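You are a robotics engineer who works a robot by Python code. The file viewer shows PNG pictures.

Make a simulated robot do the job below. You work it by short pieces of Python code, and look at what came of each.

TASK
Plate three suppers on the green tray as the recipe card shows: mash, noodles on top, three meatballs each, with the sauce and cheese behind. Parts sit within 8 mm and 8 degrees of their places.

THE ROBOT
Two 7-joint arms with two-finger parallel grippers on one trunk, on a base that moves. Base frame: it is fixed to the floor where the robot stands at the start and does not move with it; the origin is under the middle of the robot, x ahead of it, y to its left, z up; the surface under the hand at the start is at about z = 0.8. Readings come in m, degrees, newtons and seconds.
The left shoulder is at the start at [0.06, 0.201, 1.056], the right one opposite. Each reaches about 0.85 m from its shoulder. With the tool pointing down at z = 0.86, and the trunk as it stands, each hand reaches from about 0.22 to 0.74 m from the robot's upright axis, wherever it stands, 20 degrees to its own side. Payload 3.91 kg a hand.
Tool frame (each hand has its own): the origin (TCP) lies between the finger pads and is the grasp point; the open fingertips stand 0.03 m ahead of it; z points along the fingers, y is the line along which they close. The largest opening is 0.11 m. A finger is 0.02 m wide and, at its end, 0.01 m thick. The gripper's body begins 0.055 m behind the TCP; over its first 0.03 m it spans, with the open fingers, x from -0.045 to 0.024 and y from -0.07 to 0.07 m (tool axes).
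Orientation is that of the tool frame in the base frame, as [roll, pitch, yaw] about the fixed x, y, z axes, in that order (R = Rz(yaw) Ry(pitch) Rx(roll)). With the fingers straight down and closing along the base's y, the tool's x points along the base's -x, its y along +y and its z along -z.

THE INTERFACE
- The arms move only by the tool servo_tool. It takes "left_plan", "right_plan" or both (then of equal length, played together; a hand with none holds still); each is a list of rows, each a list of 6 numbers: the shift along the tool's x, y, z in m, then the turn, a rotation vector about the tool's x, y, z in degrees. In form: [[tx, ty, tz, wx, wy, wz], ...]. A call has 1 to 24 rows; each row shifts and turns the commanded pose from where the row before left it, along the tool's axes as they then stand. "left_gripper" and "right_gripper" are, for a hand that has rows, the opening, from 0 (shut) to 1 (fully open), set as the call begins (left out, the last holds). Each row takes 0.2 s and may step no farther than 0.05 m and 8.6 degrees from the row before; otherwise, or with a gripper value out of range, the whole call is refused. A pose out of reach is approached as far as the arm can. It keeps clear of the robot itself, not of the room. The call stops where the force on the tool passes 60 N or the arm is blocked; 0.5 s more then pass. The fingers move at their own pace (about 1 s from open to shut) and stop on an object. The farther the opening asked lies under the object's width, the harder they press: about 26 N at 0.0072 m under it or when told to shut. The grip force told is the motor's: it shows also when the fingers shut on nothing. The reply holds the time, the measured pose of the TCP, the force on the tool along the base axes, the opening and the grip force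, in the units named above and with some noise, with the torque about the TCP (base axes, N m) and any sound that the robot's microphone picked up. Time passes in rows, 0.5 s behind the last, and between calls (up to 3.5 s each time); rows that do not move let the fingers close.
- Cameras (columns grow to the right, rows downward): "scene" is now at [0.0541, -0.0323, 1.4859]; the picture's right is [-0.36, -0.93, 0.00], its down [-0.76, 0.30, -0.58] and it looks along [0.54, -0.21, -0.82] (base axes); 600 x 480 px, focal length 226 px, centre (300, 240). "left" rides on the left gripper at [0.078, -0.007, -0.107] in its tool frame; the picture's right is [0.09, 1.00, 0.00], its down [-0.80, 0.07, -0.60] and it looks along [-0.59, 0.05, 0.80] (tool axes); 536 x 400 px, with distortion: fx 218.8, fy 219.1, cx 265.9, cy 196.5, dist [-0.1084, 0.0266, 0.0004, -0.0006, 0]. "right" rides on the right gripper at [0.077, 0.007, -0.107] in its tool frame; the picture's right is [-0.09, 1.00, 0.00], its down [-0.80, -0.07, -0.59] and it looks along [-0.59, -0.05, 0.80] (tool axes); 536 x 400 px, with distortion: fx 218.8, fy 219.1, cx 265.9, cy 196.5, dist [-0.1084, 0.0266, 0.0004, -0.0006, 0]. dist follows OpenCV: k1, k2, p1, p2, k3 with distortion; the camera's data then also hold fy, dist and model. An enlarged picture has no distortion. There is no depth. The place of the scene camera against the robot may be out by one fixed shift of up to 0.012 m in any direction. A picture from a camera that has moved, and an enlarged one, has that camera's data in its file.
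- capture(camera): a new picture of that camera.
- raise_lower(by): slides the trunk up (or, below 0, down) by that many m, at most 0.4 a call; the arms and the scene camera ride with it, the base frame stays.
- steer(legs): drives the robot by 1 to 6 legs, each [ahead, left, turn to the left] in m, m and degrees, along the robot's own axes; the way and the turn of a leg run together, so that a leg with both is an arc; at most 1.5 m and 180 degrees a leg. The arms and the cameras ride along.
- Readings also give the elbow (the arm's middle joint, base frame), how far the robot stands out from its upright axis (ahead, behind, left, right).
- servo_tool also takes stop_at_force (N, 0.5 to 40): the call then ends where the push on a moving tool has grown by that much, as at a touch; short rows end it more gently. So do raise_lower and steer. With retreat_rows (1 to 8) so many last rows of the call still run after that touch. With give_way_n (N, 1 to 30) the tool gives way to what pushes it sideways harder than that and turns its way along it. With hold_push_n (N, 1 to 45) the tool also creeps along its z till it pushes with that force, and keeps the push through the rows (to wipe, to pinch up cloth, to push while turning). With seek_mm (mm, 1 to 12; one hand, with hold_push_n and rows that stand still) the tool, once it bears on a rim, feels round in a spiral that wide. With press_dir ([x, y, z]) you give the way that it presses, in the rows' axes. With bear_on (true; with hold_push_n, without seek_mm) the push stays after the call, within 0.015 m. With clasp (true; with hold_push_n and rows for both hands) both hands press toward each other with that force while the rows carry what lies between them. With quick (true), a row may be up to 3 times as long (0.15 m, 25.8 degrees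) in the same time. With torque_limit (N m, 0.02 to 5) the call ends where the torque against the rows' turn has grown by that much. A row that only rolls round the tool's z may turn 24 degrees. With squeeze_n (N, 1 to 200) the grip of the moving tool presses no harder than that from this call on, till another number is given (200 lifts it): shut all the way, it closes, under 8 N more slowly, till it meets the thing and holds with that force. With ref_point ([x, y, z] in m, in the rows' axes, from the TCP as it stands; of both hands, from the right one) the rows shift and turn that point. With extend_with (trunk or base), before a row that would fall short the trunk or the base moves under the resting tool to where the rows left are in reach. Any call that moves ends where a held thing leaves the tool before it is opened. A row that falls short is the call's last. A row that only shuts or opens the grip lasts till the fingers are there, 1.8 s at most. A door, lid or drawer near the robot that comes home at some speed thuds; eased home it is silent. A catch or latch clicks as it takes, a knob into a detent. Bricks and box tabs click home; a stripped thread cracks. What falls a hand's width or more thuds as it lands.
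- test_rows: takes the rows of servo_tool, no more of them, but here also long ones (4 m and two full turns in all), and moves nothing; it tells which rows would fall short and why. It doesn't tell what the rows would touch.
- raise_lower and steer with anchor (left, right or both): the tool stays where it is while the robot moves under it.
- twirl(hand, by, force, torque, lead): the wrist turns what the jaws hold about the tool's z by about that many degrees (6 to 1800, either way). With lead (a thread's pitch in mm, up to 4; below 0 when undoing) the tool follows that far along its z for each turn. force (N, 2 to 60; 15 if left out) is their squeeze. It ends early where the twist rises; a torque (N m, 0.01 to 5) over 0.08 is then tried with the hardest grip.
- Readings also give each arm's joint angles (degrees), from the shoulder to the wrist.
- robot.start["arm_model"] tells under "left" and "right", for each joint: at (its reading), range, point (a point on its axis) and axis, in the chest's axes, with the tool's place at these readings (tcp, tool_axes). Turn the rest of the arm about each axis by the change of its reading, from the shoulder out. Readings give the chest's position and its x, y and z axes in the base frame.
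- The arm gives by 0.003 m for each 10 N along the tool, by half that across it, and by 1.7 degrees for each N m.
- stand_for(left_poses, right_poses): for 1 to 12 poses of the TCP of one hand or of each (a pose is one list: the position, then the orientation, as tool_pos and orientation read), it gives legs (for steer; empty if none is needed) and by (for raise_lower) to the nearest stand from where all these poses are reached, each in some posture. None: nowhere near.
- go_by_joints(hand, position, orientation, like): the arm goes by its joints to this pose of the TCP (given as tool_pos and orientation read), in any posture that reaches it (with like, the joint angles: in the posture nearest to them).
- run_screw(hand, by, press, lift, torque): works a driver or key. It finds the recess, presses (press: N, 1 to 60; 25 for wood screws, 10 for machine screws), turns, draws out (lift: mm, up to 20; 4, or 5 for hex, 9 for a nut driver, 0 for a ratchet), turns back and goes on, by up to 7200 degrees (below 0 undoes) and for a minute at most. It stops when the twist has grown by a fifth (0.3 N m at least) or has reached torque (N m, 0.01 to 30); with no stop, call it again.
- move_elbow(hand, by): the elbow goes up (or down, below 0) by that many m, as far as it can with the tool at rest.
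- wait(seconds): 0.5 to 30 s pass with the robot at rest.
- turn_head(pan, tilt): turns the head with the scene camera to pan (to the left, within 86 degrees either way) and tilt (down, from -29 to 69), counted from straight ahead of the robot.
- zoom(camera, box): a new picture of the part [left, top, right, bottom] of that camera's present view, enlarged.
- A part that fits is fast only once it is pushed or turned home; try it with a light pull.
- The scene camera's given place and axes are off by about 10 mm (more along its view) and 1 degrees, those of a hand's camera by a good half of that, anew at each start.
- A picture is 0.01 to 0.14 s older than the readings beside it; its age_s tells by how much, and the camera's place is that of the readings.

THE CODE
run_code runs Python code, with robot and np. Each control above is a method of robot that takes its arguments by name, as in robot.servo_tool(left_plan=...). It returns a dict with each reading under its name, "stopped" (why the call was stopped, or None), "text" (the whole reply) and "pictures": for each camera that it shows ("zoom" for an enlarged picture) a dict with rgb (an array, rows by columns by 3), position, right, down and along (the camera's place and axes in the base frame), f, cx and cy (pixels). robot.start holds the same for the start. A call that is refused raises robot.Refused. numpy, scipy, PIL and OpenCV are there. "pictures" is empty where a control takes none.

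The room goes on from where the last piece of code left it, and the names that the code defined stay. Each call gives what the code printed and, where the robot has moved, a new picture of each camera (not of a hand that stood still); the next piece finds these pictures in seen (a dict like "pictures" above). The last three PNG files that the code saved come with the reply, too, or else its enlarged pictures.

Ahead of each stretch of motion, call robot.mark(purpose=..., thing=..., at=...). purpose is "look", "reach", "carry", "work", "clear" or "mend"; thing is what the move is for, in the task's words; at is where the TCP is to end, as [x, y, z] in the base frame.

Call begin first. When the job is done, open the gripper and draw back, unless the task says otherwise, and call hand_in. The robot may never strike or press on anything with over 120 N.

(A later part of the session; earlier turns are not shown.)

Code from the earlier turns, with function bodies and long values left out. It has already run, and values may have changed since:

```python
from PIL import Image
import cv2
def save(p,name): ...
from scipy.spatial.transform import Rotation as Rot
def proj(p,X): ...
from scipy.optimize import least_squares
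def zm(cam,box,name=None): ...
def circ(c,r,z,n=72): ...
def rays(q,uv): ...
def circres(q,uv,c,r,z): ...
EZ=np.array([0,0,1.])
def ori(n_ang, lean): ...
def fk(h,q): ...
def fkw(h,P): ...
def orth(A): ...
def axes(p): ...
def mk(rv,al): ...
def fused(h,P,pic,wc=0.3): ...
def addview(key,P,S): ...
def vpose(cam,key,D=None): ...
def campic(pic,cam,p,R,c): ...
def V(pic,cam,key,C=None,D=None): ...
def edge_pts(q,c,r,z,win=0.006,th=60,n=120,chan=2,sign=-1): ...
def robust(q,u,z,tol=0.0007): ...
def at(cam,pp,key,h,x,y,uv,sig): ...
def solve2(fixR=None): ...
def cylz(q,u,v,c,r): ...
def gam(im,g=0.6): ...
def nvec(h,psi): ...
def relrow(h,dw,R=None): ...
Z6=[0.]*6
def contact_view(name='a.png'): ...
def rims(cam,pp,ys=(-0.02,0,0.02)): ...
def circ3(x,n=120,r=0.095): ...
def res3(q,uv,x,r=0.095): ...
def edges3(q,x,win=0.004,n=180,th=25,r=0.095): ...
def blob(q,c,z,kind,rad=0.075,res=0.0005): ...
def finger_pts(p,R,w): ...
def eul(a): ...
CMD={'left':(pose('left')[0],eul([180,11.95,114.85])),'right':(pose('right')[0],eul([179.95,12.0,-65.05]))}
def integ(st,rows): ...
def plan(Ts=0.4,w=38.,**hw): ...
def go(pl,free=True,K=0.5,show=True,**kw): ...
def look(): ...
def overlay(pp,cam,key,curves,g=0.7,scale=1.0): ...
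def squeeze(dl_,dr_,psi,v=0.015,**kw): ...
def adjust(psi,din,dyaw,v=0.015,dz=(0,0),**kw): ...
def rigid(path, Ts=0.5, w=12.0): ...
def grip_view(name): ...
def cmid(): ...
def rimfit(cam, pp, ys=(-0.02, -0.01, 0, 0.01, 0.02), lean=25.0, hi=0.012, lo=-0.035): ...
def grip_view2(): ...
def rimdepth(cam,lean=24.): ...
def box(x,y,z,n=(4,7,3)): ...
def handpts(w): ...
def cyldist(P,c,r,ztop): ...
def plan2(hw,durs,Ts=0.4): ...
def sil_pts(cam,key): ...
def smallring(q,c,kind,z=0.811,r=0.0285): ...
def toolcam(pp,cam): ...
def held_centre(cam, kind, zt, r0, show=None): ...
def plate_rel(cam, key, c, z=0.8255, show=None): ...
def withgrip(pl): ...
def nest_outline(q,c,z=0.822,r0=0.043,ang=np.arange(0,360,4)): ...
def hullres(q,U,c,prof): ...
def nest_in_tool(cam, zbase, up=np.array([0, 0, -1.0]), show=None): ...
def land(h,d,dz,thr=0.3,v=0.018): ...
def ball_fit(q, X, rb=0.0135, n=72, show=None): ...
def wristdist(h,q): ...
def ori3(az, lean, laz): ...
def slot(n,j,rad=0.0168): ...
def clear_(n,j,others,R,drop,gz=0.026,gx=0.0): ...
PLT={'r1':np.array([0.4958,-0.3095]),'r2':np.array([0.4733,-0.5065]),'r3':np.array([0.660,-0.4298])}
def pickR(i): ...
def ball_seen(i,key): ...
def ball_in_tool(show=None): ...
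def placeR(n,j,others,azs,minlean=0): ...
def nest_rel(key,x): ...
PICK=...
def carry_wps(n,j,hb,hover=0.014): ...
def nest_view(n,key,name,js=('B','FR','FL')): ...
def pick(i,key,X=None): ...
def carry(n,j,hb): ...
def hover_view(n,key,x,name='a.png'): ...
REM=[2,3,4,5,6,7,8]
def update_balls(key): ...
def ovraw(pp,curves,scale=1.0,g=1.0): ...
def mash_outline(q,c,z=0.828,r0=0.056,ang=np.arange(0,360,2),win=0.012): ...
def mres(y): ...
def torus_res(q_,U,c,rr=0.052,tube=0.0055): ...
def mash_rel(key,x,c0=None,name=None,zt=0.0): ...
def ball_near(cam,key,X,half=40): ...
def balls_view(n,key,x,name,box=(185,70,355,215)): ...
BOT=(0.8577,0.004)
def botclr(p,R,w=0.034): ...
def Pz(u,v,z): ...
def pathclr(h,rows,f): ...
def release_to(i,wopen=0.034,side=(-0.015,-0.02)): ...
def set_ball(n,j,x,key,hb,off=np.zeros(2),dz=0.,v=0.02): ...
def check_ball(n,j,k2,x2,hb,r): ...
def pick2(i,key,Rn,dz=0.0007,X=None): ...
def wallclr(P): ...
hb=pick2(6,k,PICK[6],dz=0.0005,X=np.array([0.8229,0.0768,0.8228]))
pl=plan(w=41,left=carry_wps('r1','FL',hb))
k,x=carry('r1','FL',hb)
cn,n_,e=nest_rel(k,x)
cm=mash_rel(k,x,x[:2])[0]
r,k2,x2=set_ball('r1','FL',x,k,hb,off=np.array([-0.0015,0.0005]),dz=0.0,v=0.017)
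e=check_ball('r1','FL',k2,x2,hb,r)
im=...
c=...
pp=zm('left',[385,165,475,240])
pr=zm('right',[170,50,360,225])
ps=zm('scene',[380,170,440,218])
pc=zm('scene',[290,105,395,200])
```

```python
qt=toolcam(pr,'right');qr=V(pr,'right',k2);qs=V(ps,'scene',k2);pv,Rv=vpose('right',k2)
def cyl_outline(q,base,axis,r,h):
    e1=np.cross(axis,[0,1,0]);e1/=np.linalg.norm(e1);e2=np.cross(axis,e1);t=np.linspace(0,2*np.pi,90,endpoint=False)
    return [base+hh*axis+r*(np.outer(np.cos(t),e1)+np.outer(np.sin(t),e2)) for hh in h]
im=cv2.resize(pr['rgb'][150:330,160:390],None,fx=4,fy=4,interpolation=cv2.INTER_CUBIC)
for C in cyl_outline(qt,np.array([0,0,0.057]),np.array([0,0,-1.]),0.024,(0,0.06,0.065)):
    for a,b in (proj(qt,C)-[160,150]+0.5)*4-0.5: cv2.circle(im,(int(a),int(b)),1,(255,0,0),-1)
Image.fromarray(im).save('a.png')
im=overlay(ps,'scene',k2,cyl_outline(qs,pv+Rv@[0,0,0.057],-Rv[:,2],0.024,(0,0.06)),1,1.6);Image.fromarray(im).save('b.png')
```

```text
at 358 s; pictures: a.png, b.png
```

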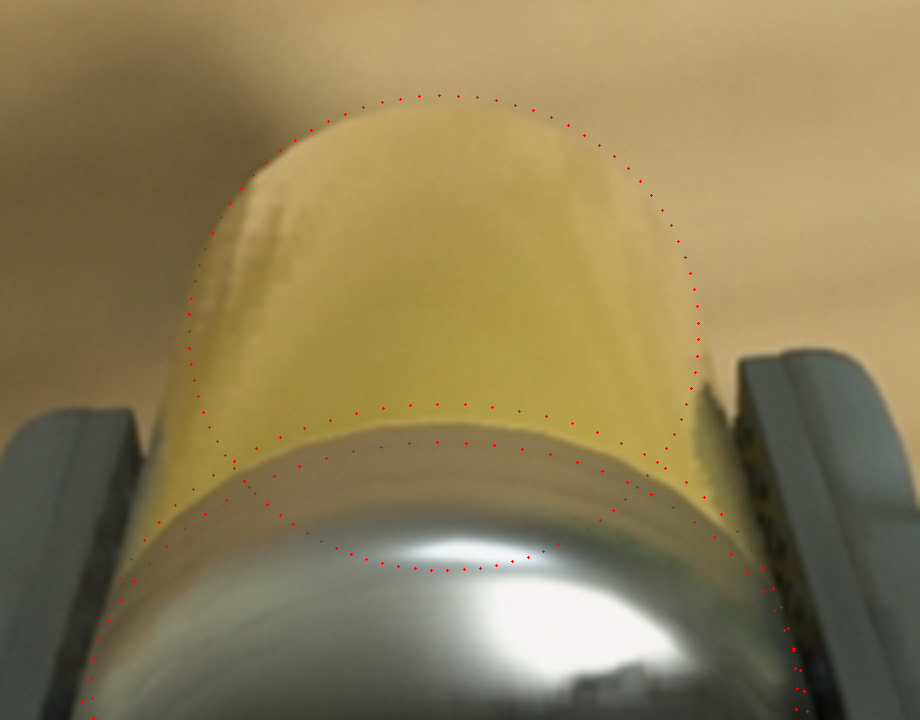

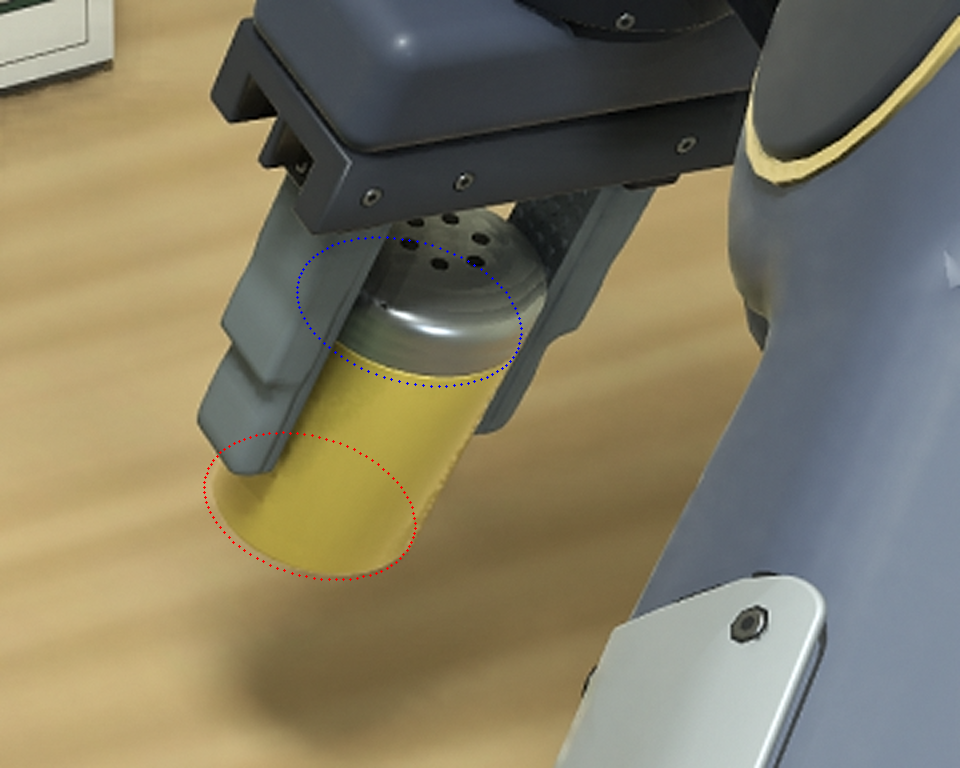

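```python
p,R=CMD['left'];up=p-0.034*R[:,2]
robot.mark(purpose="clear",thing="meatball",at=[*map(float,up)])
r=go(withgrip(plan(Ts=0.3,left=[(up,R,0.08)])),left_gripper=0.0315/0.11,show=False)
k=look();x=plate_rel('left',k,PLT['r1'])[0];cn=nest_rel(k,x)[0];print('nest',((cn-x[:2])*1000).round(1));q=balls_view('r1',k,x,'a.png')
RG=ori(165,35);GB=np.array([*BOT,0.882]);p,R=CMD['left']
Rm=Rot.from_matrix([R,RG]).mean(weights=[0.2,0.8]).as_matrix()
wl=[(np.array([0.745,-0.02,0.968]),Rm,0.22),(GB-0.09*RG[:,2]+[-0.01,0,0],RG,0.14),(GB-0.045*RG[:,2],RG,0.08)]
RR=ori(165,0);YR=np.array([0.6763,-0.5859])
wr=[(np.r_[YR+[-0.012,-0.012],0.912],RR,0.13),(np.r_[YR,0.878],RR,0.05)]
pl=plan(w=41,left=wl,right=wr);print(len(pl['left_plan']),'bottle',pathclr('left',pl['left_plan'],lambda p,R:botclr(p,R,0.078)),'at grip',botclr(GB,RG,0.078))
print(robot.test_rows(**pl)['text'][:300])
```

```text
nest [-1.6  0.5]
17 bottle 0.015303729293308772 at grip 0.0034808938562074783
every row is in reach
at 360 s; pictures: scene, left, a.png
```

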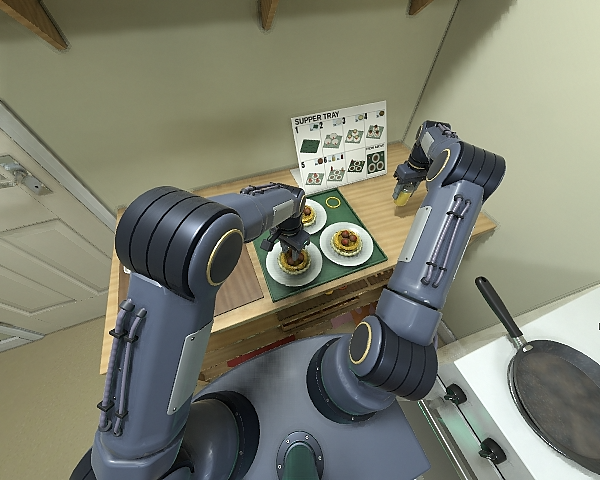

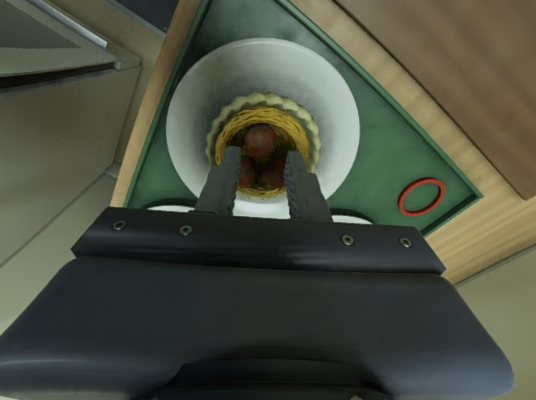

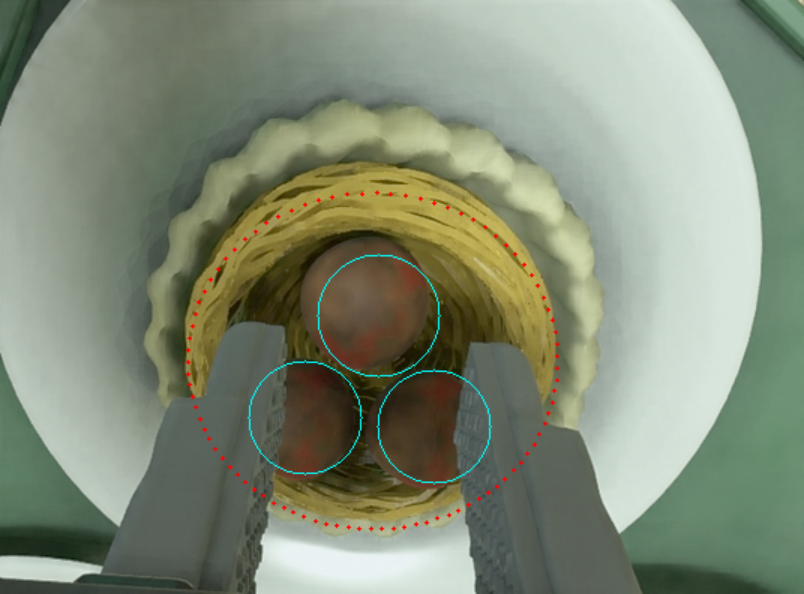

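```python
robot.mark(purpose="carry",thing="cheese shaker (right hand); the left hand reaches for the sauce bottle",at=[float(YR[0]),float(YR[1]),0.859])
r=go(pl,left_gripper=0.078/0.11);k=look()
pr=zm('right',[205,95,335,195]);qr=V(pr,'right',k);pv,Rv=vpose('right',k)
print('ring, right cam',smallring(qr,YR,'yellow',z=0.809),'base',(pv+Rv@[0,0,0.057]).round(4))
Image.fromarray(overlay(pr,'right',k,[circ(YR,0.0258,0.809,60),circ(YR,0.0298,0.809,60)],1,1.6)).save('a.png')
ps=zm('scene',[313,180,357,215]);qs=V(ps,'scene',k)
Image.fromarray(overlay(ps,'scene',k,[circ(YR,0.0278,0.809,40)]+cyl_outline(qs,pv+Rv@[0,0,0.057],-Rv[:,2],0.024,(0,)),1,1.5)).save('b.png')
pb=zm('left',[175,70,355,215]);Image.fromarray(overlay(pb,'left',k,[circ(BOT,0.024,0.805,40),circ(BOT,0.024,0.895,40),circ(BOT,0.02,0.915,30),np.array([[*BOT,0.938]])],0.8,1.5)).save('c.png')
```

```text
t=364.2 stopped=None
 left [0.8357, 0.0099, 0.916] [-179.8, 34.7, 165.2] F[0.1, -0.2, -1.3] w0.0787 g0.1 j[-13.0, 58.4, -26.6, 65.1, 17.7, 25.2, -22.6]
 right [0.6779, -0.587, 0.8802] [179.8, 0.1, 164.8] F[0.2, -0.5, -2.2] w0.0474 g9.7 j[16.0, 63.0, -7.0, 37.4, -13.1, 73.4, -7.5] | chest [0.0933, -0.1004, 1.0596] left joints allow a turn about the tool's z of: [190.0, -220.0] right joints allow a turn about the tool's z of: [190.0, -170.0]
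   left read-cmd mm [ 2.9 -0.8 -2.9] deg 0.35 torque [0.02, 0.02, 0.01]
   right read-cmd mm [ 1.6 -1.1  2.2] deg 0.3 torque [0.02, -0.02, 0.02]
ring, right cam None base [ 0.6777 -0.5864  0.8232]
at 364 s; pictures: scene, right, left, a.png, b.png, c.png
```

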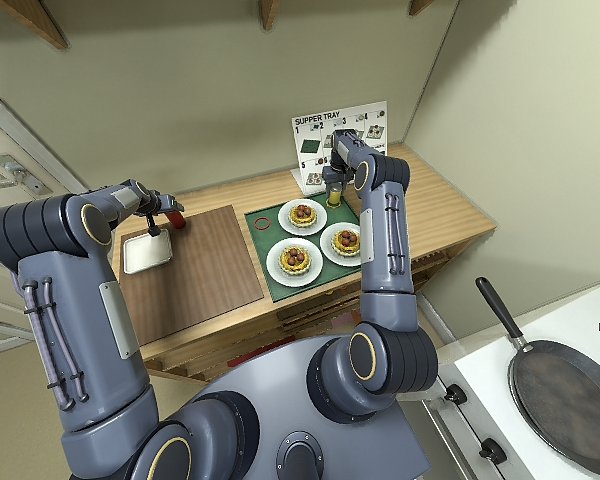

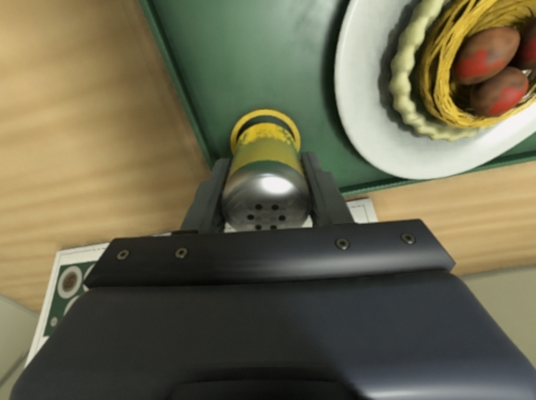

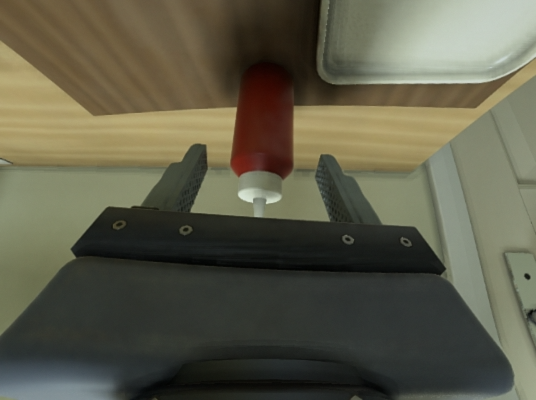

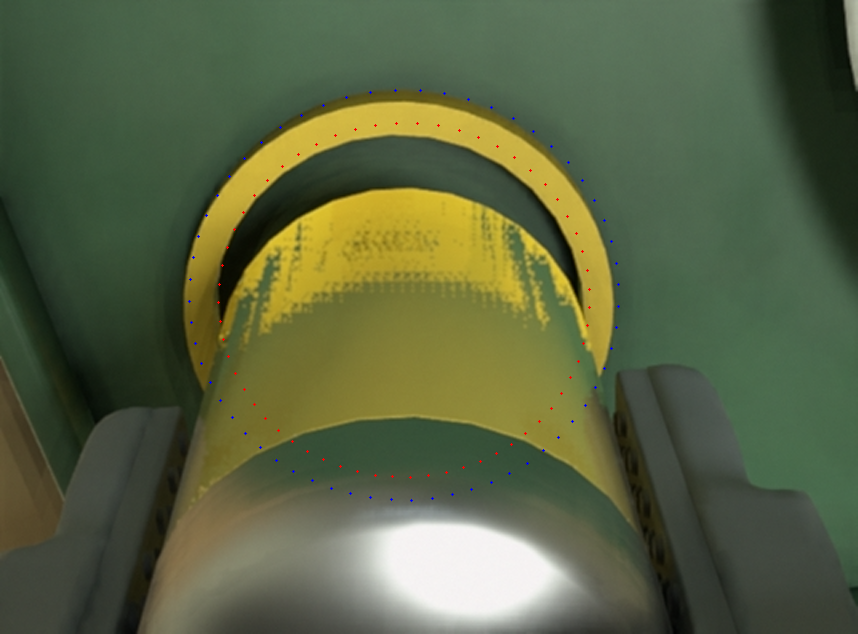

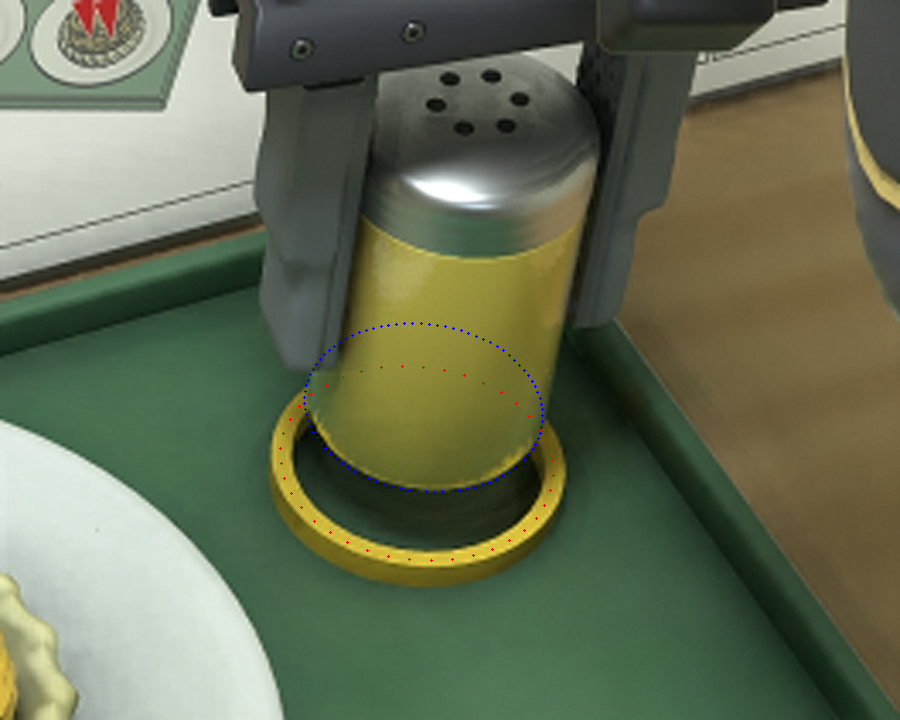

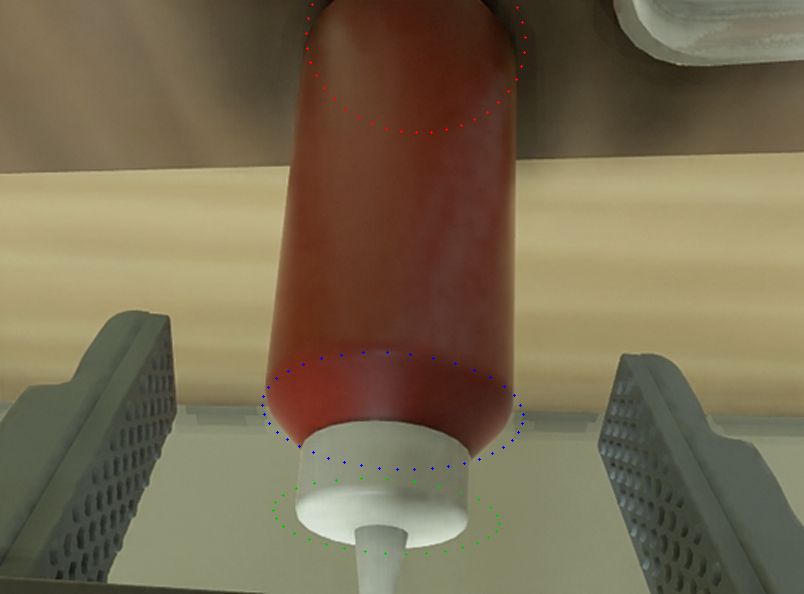

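```python
def U(pts,s): return (np.array(pts,float)+0.5)/s-0.5
# ring top: inner and outer edges, picked from the enlarged pictures
ri_r=U([(400,135),(330,148),(270,185),(232,238),(218,295),(470,147),(530,184),(568,236),(581,290)],1.6)
ro_r=U([(400,101),(320,117),(250,160),(203,222),(184,300),(480,116),(550,160),(597,225),(613,300)],1.6)
sb_r=U([(405,188),(345,198),(295,222),(255,259),(470,199),(520,225),(555,258)],1.6)
ri_s=U([(293,463),(308,500),(350,533),(425,551),(490,541),(532,512),(545,478)],1.5)
ro_s=U([(271,455),(566,476)],1.5)
sb_s=U([(325,441),(362,472),(425,490),(485,483),(525,460)],1.5)
so=least_squares(lambda y:np.r_[circres(qr,ri_r,y[:2],y[3],y[2]),circres(qr,ro_r,y[:2],y[4],y[2]),circres(qs,ri_s,y[:2],y[3],y[2]),circres(qs,ro_s,y[:2],y[4],y[2])],[*YR,0.809,0.0255,0.03],x_scale=1e-3);print('ring',so.x.round(4),np.abs(so.fun).max());ring=so.x
so=least_squares(lambda y:np.r_[circres(qr,sb_r,y[:2],y[3],y[2]),circres(qs,sb_s,y[:2],y[3],y[2])],[*YR,0.823,0.024],x_scale=1e-3);print('base',so.x.round(4),np.abs(so.fun).max())
for z in (0.807,0.809,0.811):
    for nm,q_,a,b in (('right',qr,ri_r,ro_r),('scene',qs,ri_s,ro_s)):
        s=least_squares(lambda y:np.r_[circres(q_,a,y[:2],y[2],z),circres(q_,b,y[:2],y[3],z)],[*YR,0.0255,0.03],x_scale=1e-3);print(z,nm,s.x.round(4))
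pn=zm('scene',[150,188,200,236]);Image.fromarray(overlay(pn,'scene',k,[circ(BOT,0.023,0.805,40),circ(BOT,0.023,0.895,40),np.array([[*BOT,0.938]])],1,1.4)).save('b.png')
```

```text
ring [ 0.6778 -0.5873  0.8076  0.0259  0.03  ] 0.0007007102057943262
base [ 0.6775 -0.5866  0.8232  0.0236] 0.0005427501365153839
0.807 right [ 0.6782 -0.5872  0.026   0.0302]
0.807 scene [ 0.6781 -0.588   0.0261  0.0302]
0.809 right [ 0.6774 -0.5869  0.0257  0.0298]
0.809 scene [ 0.6765 -0.5866  0.026   0.0301]
0.811 right [ 0.6766 -0.5866  0.0254  0.0295]
0.811 scene [ 0.675  -0.5853  0.0259  0.03  ]
at 364 s; pictures: b.png
```

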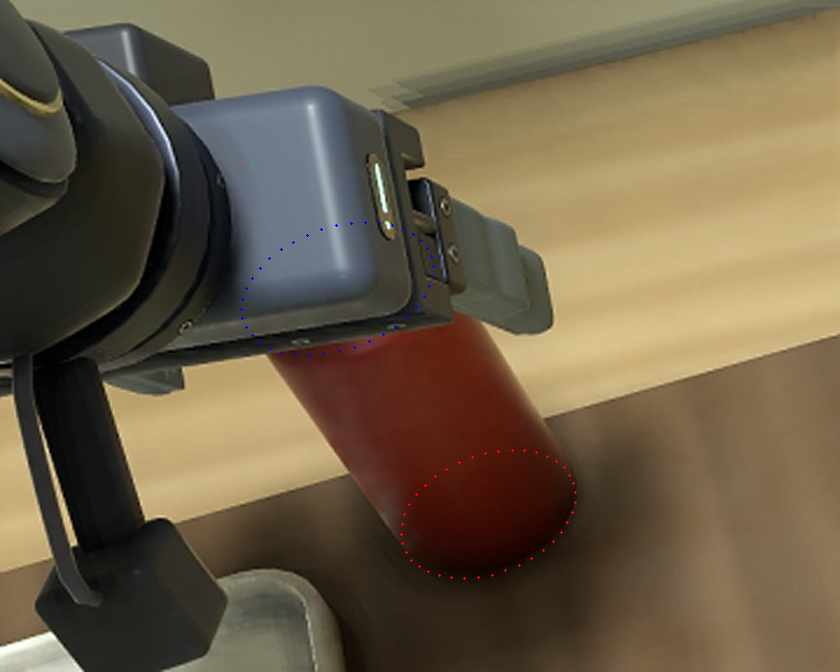

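```python
pR,RRc=CMD['right'];pL,RL=CMD['left'];pvL,RvL=vpose('left',k)
GB=np.array([*BOT,0.884])-0.0006*RG[:,1];dL=GB-pvL;print('left move',(dL*1000).round(1))
dR=np.array([0.0002,-0.0006,-0.0175])
pl=plan(Ts=0.3,left=[(pL+dL-0.02*RL[:,2],RG,0.05),(pL+dL,RG,0.035)],right=[(pR+dR*[1,1,0.4],RRc,0.02),(pR+dR,RRc,0.014)])
robot.mark(purpose="carry",thing="cheese shaker (right hand); the left hand reaches for the sauce bottle",at=[float(YR[0]),float(YR[1]),0.859])
r=go(pl,free=False);k=look()
pr=zm('right',[205,95,335,195]);save(pr,'a.png');ps=zm('scene',[313,180,357,215]);save(ps,'b.png')
pb=zm('left',[165,60,365,215]);Image.fromarray(overlay(pb,'left',k,[circ(BOT,0.023,0.805,40),circ(BOT,0.023,0.895,40)],0.8,1.5)).save('c.png')
```

```text
left move [ 22.2  -6.4 -31.8]
t=366.3 stopped=None
 left [0.8567, 0.005, 0.8843] [-179.8, 35.0, 165.3] F[0.6, -0.8, -0.3] w0.0787 g0.1 j[-10.3, 64.8, -25.4, 58.0, 18.1, 25.2, -22.2]
 right [0.6782, -0.5866, 0.8612] [179.8, 0.1, 164.8] F[-0.5, -0.4, -1.7] w0.0474 g9.5 j[16.6, 64.7, -7.0, 37.2, -13.1, 71.7, -7.5] | chest [0.0934, -0.1004, 1.0596] left joints allow a turn about the tool's z of: [190.0, -220.0] right joints allow a turn about the tool's z of: [190.0, -170.0]
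   left read-cmd mm [ 0.3  1.1 -1.3] deg 0.25 torque [-0.02, 0.0, 0.0]
   right read-cmd mm [ 0.9  0.4 -0.4] deg 0.21 torque [0.0, 0.03, 0.0]
at 366 s; pictures: scene, right, left, a.png, b.png, c.png
```

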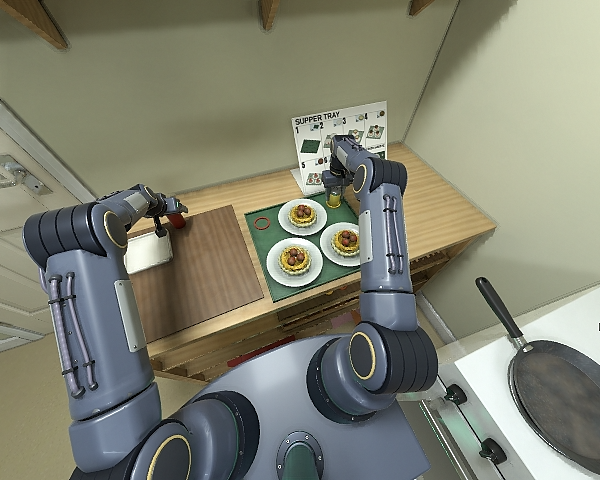

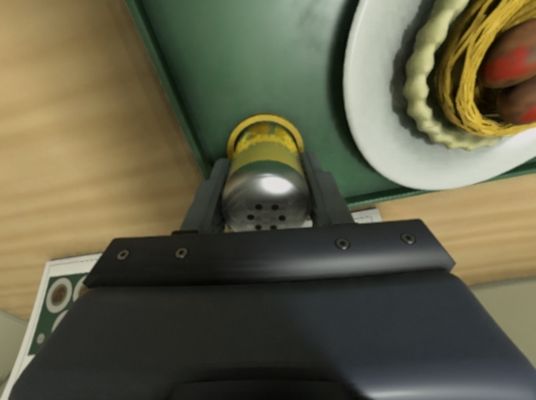

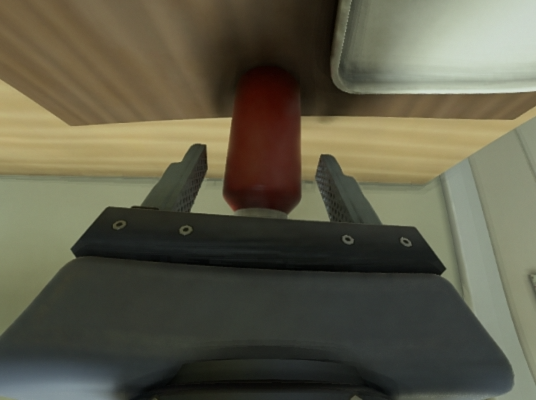

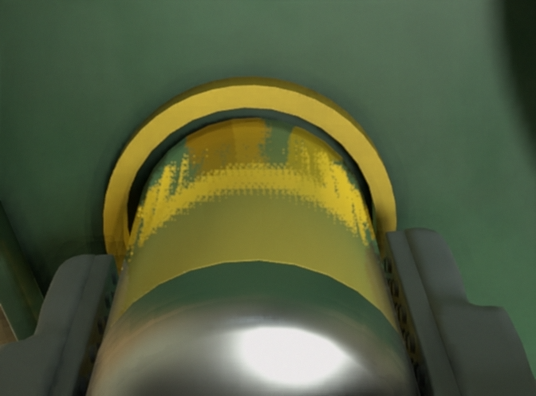

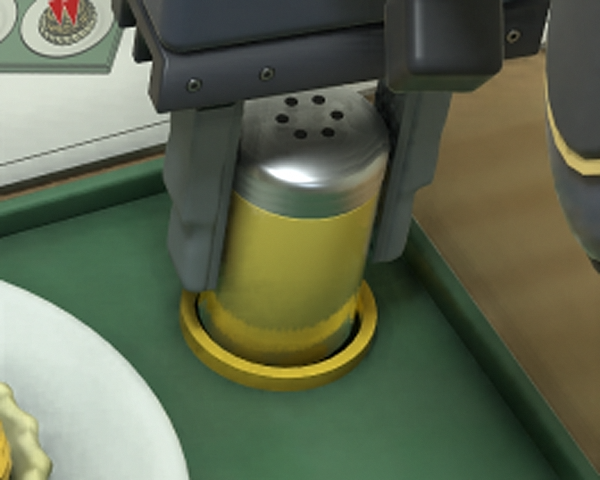

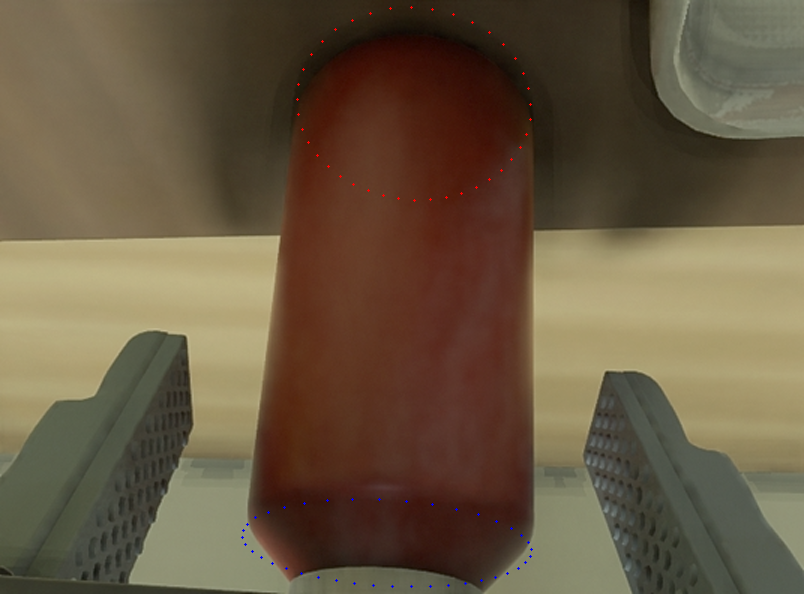

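```python
pR,RRc=CMD['right'];pl=plan(Ts=0.3,right=[(pR-0.003*EZ,RRc,0.006)]);n_=len(pl['right_plan']);pl['right_plan']=pl['right_plan']+[Z6]*(6-n_);pl['left_plan']=[Z6]*6
r=go(pl,free=False,left_gripper=0,squeeze_n=12);k=look()
pb=zm('left',[165,50,365,215]);ql=V(pb,'left',k);Image.fromarray(cv2.resize(gam(pb['rgb'],0.6),None,fx=1.8,fy=1.8,interpolation=cv2.INTER_CUBIC)).save('a.png')
pn=zm('scene',[158,200,198,234]);qs=V(pn,'scene',k);Image.fromarray(cv2.resize(gam(pn['rgb'],0.6),None,fx=1.5,fy=1.5,interpolation=cv2.INTER_CUBIC)).save('b.png')
save(zm('scene',[313,180,357,215]),'c.png')
```

```text
t=369.2 stopped=None
 left [0.8567, 0.005, 0.8845] [-180.0, 35.0, 165.2] F[-0.1, 0.7, 0.2] w0.047 g10.4 j[-10.4, 64.8, -25.5, 58.0, 18.0, 25.3, -22.1]
 right [0.6782, -0.5886, 0.8593] [179.8, 0.1, 164.7] F[0.4, 0.4, 0.9] w0.0474 g10.2 j[16.7, 65.0, -7.0, 37.1, -13.1, 71.5, -7.6] | chest [0.0933, -0.1003, 1.0596] left joints allow a turn about the tool's z of: [190.0, -220.0] right joints allow a turn about the tool's z of: [190.0, -170.0]
   right read-cmd mm [ 0.9 -1.6  0.7] deg 0.29 torque [0.03, 0.04, -0.02]
   left read-cmd mm [ 0.3  1.1 -1.1] deg 0.2 torque [0.0, 0.0, -0.04]
at 369 s; pictures: scene, left, a.png, b.png, c.png
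```

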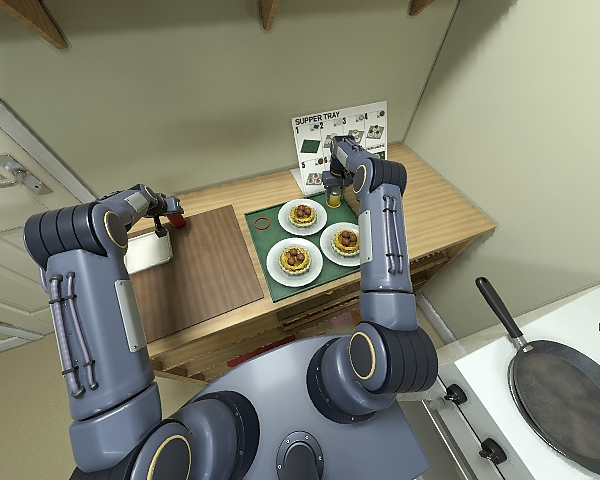

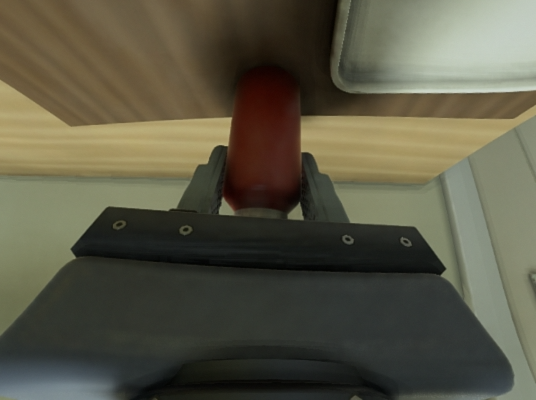

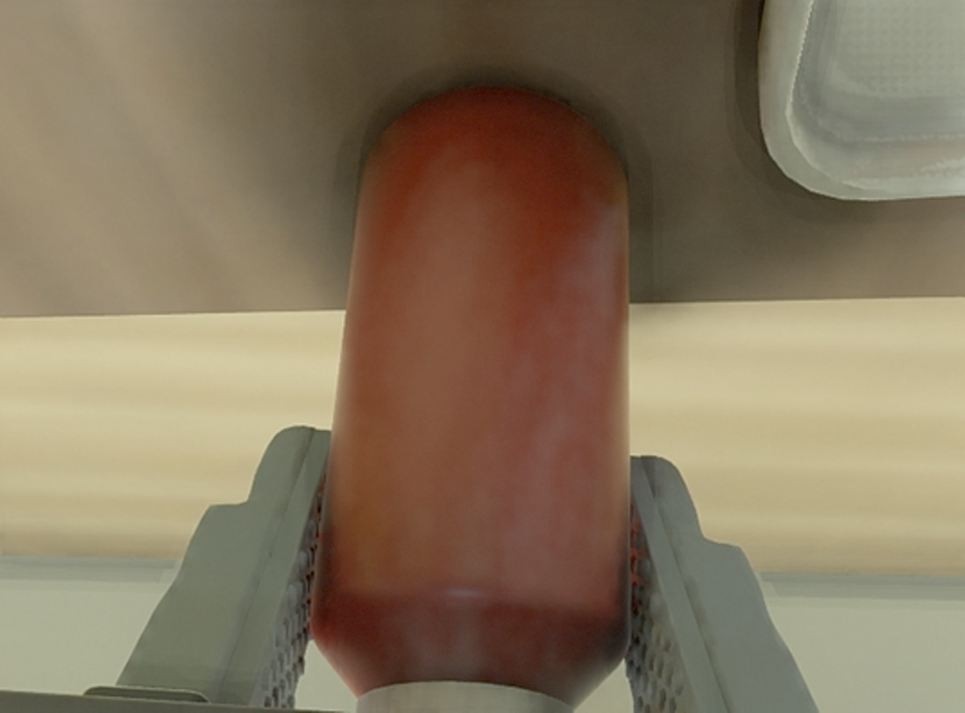

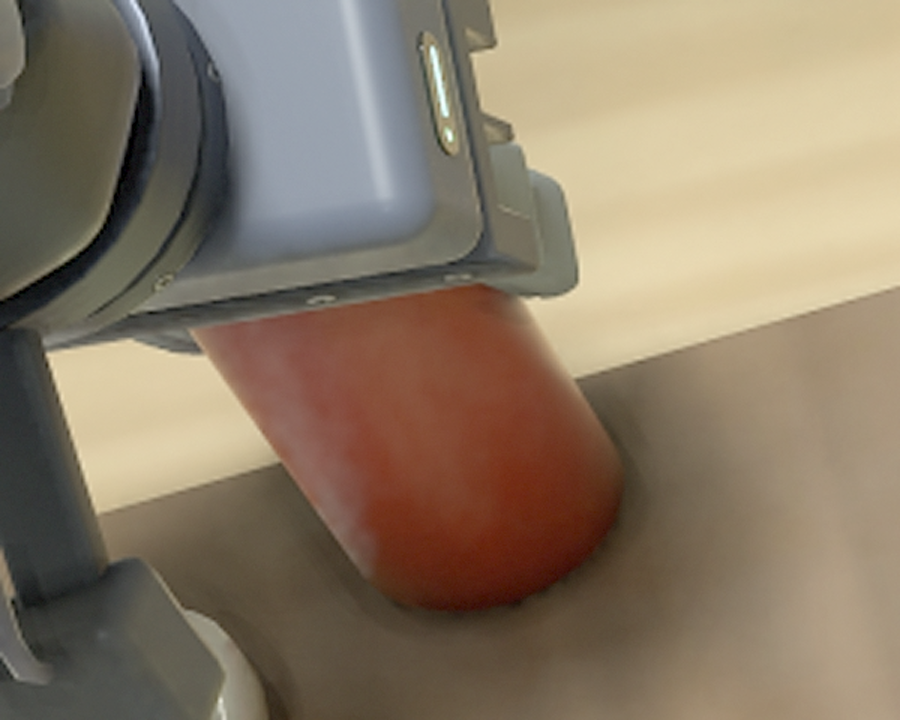

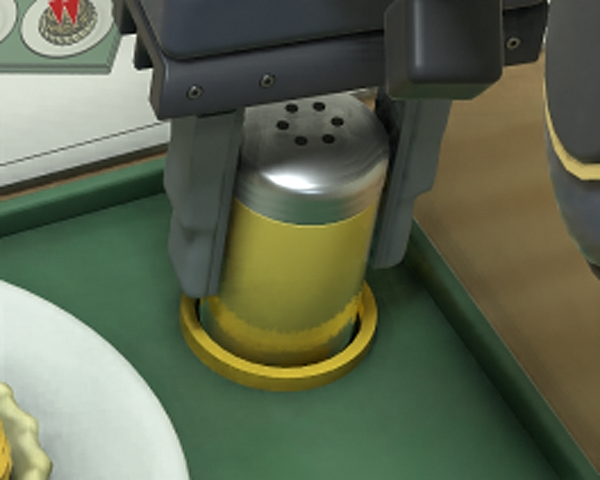

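```python
sl=U([(359,180),(346,310),(330,440),(314,600),(628,190),(630,300),(631,450),(630,620)],1.8)
al_=U([(490,86),(440,94),(400,115),(372,147),(545,96),(590,122),(618,158)],1.8)
ss=U([(192,329),(282,463),(360,568),(520,297),(576,379),(615,445)],1.5)
as_=U([(400,603),(460,612),(520,600),(570,572),(608,532),(623,485)],1.5)
def side_res(q,Uv,c,r,ax=EZ):
    d=rays(q,Uv);n=np.cross(d,ax);n/=np.linalg.norm(n,axis=1)[:,None];return np.abs(n@(c-q['position']))-r
def fil_res(q,Uv,c,r,rho): return torus_res(q,Uv,c+rho*EZ,r-rho,rho)
for nm,f in (('left',lambda c,r,rho:np.r_[side_res(ql,sl,c,r),fil_res(ql,al_,c,r,rho)]),('scene',lambda c,r,rho:np.r_[side_res(qs,ss,c,r),fil_res(qs,as_,c,r,rho)])):
    for rho in (0.002,0.004,0.006):
        so=least_squares(lambda y:f(np.r_[y[:2],0.805],y[2],rho),[*BOT,0.024],x_scale=1e-3);print(nm,rho,'z fixed',so.x.round(4),np.abs(so.fun).max().round(5))
so=least_squares(lambda y:side_res(ql,sl,np.r_[y,0.805],0.024),BOT,x_scale=1e-3);print('sides only r=.024',so.x.round(4),so.fun.round(5))
so=least_squares(lambda y:side_res(ql,sl,np.r_[y[:2],0.884],0.024,np.r_[y[2:],1]/np.linalg.norm(np.r_[y[2:],1])),[*BOT,0,0],x_scale=1e-3);print('with tilt',so.x.round(4),so.fun.round(5))
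print(vpose('left',k)[0])
```

```text
left 0.002 z fixed [0.8563 0.0047 0.0227] 0.00143
left 0.004 z fixed [0.862  0.0035 0.024 ] 0.00047
left 0.006 z fixed [0.8606 0.0038 0.0237] 0.00048
scene 0.002 z fixed [0.8591 0.0032 0.0238] 0.00046
scene 0.004 z fixed [0.8579 0.0029 0.0238] 0.00043
scene 0.006 z fixed [0.8565 0.0027 0.0237] 0.00044
sides only r=.024 [0.8623 0.0035] [ 4.2e-04 -3.0e-05  3.0e-05 -4.4e-04 -1.4e-04  1.1e-04  1.5e-04 -1.3e-04]
with tilt [ 8.633e-01  3.400e-03  2.660e-02 -7.000e-04] [ 4.0e-05 -1.4e-04  1.5e-04 -5.0e-05 -1.3e-04  1.1e-04  1.5e-04 -1.3e-04]
[0.85649867 0.00491138 0.88437777]
at 369 s; pictures: none, as the robot has not moved
```

```python
pvL,RvL=vpose('left',k);BH=RvL.T@(np.array([0.8615,0.0035,0.805])-pvL);BAX=RvL.T@EZ;print(BH,BAX)
pR,RRc=CMD['right'];pL,RL=CMD['left'];RRING=np.array([0.713,-0.280])
RP=Rot.from_rotvec(np.radians(-15)*EZ).as_matrix()@RL
wl=[(pL+[-0.002,0,0.028],RL,0.08),(np.r_[RRING+[0.012,0.025],0.84]-RP@BH,RP,0.16),(np.r_[RRING,0.815]-RP@BH,RP,0.05)]
wr=[(pR+[0,0,0.075],RRc,0.09),(np.array([0.53,-0.73,1.0]),RRc,0.16)]
pl=plan(w=35,left=wl,right=wr);pl={k_:[Z6,Z6]+v for k_,v in pl.items()};print(len(pl['left_plan']),robot.test_rows(**pl)['text'][:200])
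robot.mark(purpose="carry",thing="sauce bottle (left hand); the right hand lets go of the cheese shaker and draws back",at=[*map(float,np.r_[RRING,0.802]-RP@BH)])
r=go(pl,right_gripper=0.066/0.11);k=look()
pb=zm('left',[205,30,335,130]);ql=V(pb,'left',k);pv,Rv=vpose('left',k);print('base',(pv+Rv@BH).round(4))
Image.fromarray(cv2.resize(gam(pb['rgb'],0.7),None,fx=1.6,fy=1.6,interpolation=cv2.INTER_CUBIC)).save('a.png')
pn=zm('scene',[242,203,282,237]);qs=V(pn,'scene',k);Image.fromarray(cv2.resize(pn['rgb'],None,fx=1.5,fy=1.5,interpolation=cv2.INTER_CUBIC)).save('b.png')
save(zm('scene',[313,180,357,215]),'c.png')
```

```text
[ 4.12633300e-02 -7.33357830e-05  6.80085828e-02] [-5.73460890e-01 -1.33187143e-04 -8.19232928e-01]
19 every row is in reach
t=373.9 stopped=None
 left [0.7093, -0.278, 0.8938] [179.8, 34.9, 150.1] F[0.0, 0.2, -0.7] w0.047 g11.1 j[-44.3, 69.8, -30.9, 70.5, 18.2, 19.5, -5.9]
 right [0.5317, -0.7311, 1.0005] [179.7, 0.0, 164.7] F[-0.1, -0.5, 0.5] w0.0657 g0.0 j[30.7, 42.6, -7.2, 44.4, -11.3, 81.4, -26.6] | chest [0.0926, -0.102, 1.0596] left joints allow a turn about the tool's z of: [220.0, -210.0] right joints allow a turn about the tool's z of: [210.0, -150.0]
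   left read-cmd mm [ 0.8 -0.7 -0.6] deg 0.29 torque [-0.03, -0.01, 0.01]
   right read-cmd mm [ 1.7 -1.1  0.5] deg 0.34 torque [0.0, 0.02, -0.01]
base [ 0.714  -0.2803  0.8149]
at 374 s; pictures: scene, right, left, a.png, b.png, c.png
```

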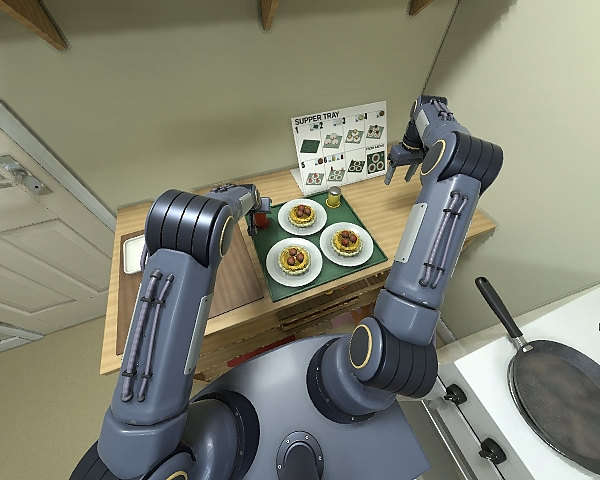

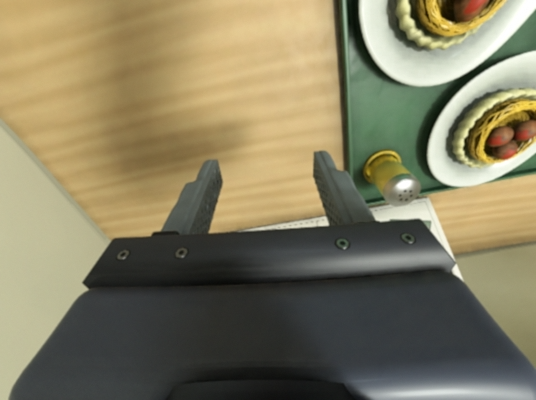

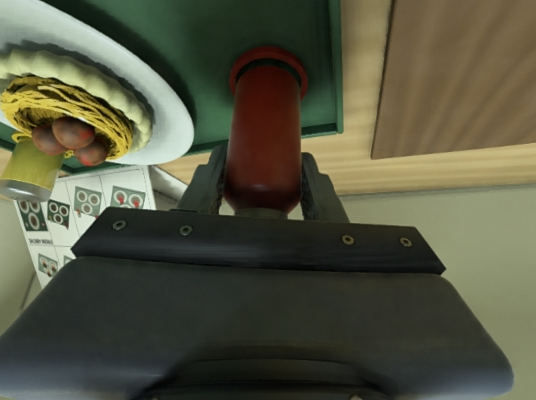

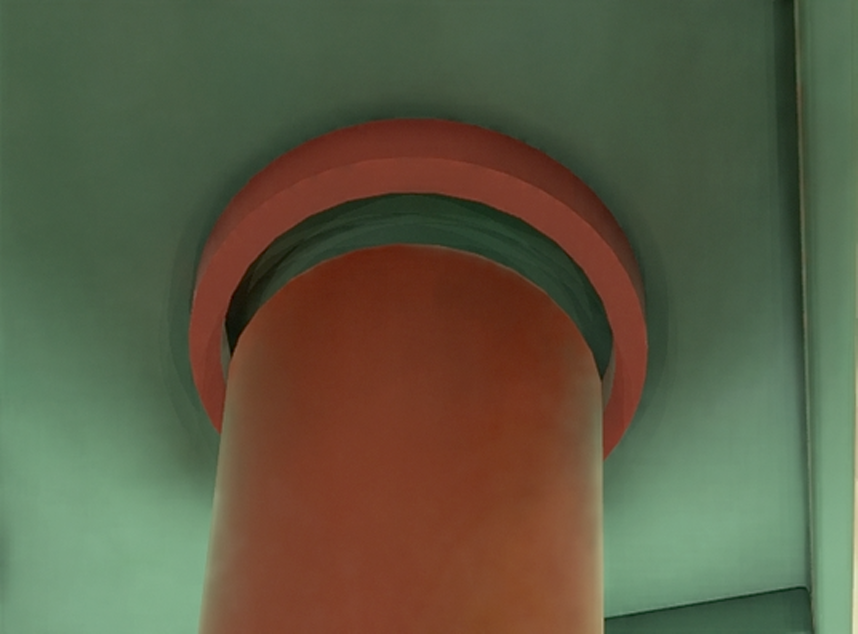

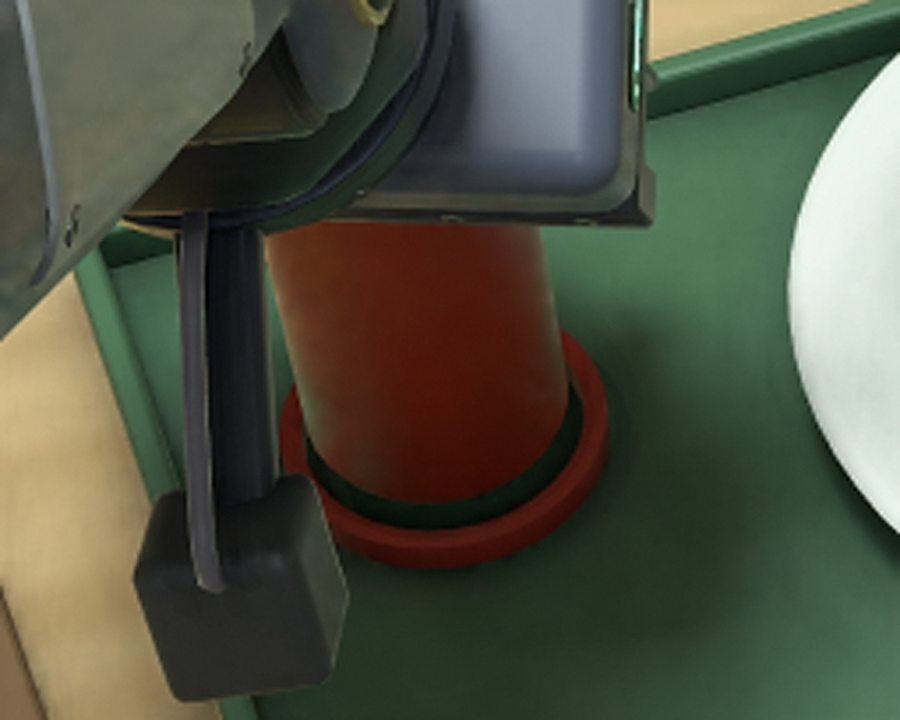

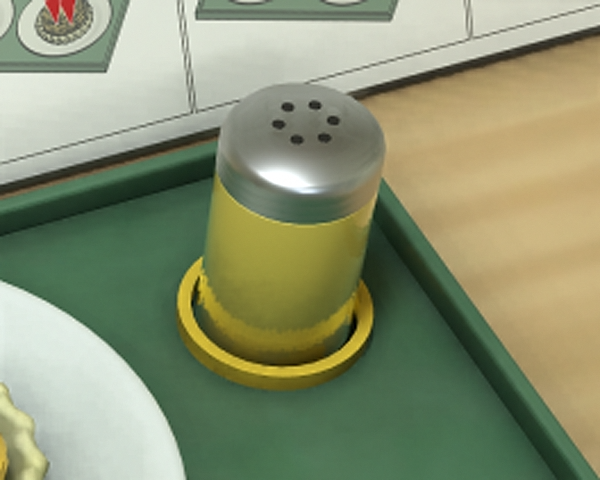

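```python
ri=U([(412,193),(350,200),(290,226),(243,272),(225,325),(480,204),(540,234),(590,283),(613,345)],1.6)
ro=U([(412,157),(340,165),(270,198),(215,254),(189,335),(490,168),(560,205),(620,268),(648,345)],1.6)
sl=U([(228,385),(214,510),(199,630),(603,410),(603,520),(604,610)],1.6)
al_=U([(410,244),(350,252),(300,274),(255,315),(470,253),(520,275),(565,312)],1.6)
ris=U([(306,450),(330,495),(380,522),(435,529),(500,515),(555,477),(584,420)],1.5)
ss=U([(268,260),(303,420),(541,230),(568,385)],1.5);as_=U([(325,466),(370,494),(425,503),(480,493),(530,466),(561,425)],1.5)
s1=least_squares(lambda y:np.r_[circres(ql,ri,y[:2],0.026,y[2]),circres(ql,ro,y[:2],0.030,y[2])],[*RRING,0.808],x_scale=1e-3);print('ring left',s1.x.round(4),np.abs(s1.fun).max())
for r_ in (0.0237,0.024):
    s2=least_squares(lambda y:np.r_[side_res(ql,sl,y,r_),fil_res(ql,al_,y,r_,0.004)],[*RRING,0.815],x_scale=1e-3);print('bottle left',r_,s2.x.round(4),np.abs(s2.fun).max())
s3=least_squares(lambda y:np.r_[circres(ql,ri,y[:2],y[3],y[2]),circres(ql,ro,y[:2],y[3]+0.004,y[2]),circres(qs,ris,y[:2],y[3],y[2])],[*RRING,0.808,0.026],x_scale=1e-3);print('ring both',s3.x.round(4),np.abs(s3.fun).max())
s4=least_squares(lambda y:np.r_[side_res(ql,sl,y[:3],y[3]),fil_res(ql,al_,y[:3],y[3],0.004),side_res(qs,ss,y[:3],y[3]),fil_res(qs,as_,y[:3],y[3],0.004)],[*RRING,0.815,0.024],x_scale=1e-3);print('bottle both',s4.x.round(4),np.abs(s4.fun).max())
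```

```text
ring left [ 0.7168 -0.2816  0.8089] 0.0003623907509103484
bottle left 0.0237 [ 0.7136 -0.2799  0.8159] 9.14270302111303e-05
bottle left 0.024 [ 0.715  -0.2806  0.8143] 9.272005659176352e-05
ring both [ 0.7178 -0.2817  0.8066  0.0261] 0.0025134187672238226
bottle both [ 0.7122 -0.2789  0.8157  0.0236] 0.0017952030439265165
at 374 s; pictures: none, as the robot has not moved
```

```python
pL,RL=CMD['left'];d=np.array([0.0028,-0.0015,0])
pl=plan(Ts=0.3,left=[(pL+d-0.003*EZ,RL,0.012),(pL+d-0.0112*EZ,RL,0.012)])
r=go(pl,free=False,stop_at_force=5);k=look()
pb=zm('left',[205,30,335,130]);ql=V(pb,'left',k);pv,Rv=vpose('left',k);print('base',(pv+Rv@BH).round(4))
Image.fromarray(cv2.resize(gam(pb['rgb'],0.7),None,fx=1.6,fy=1.6,interpolation=cv2.INTER_CUBIC)).save('a.png')
pn=zm('scene',[242,203,282,237]);save(pn,'b.png')
```

```text
t=375.8 stopped=None
 left [0.7118, -0.2782, 0.8832] [179.8, 34.9, 150.1] F[0.4, 0.0, -1.3] w0.047 g10.8 j[-43.7, 71.1, -30.4, 69.8, 18.2, 18.7, -5.9]
 right [0.5303, -0.7298, 1.0004] [179.8, 0.0, 164.7] F[0.3, 0.6, 0.3] w0.0657 g0.1 j[30.7, 42.5, -7.2, 44.5, -11.4, 81.4, -26.6] | chest [0.0926, -0.102, 1.0596] left joints allow a turn about the tool's z of: [220.0, -210.0]
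   left read-cmd mm [0.1 1.  0.3] deg 0.2 torque [0.03, -0.02, 0.01]
base [ 0.7161 -0.2805  0.8041]
at 376 s; pictures: scene, left, a.png, b.png
```

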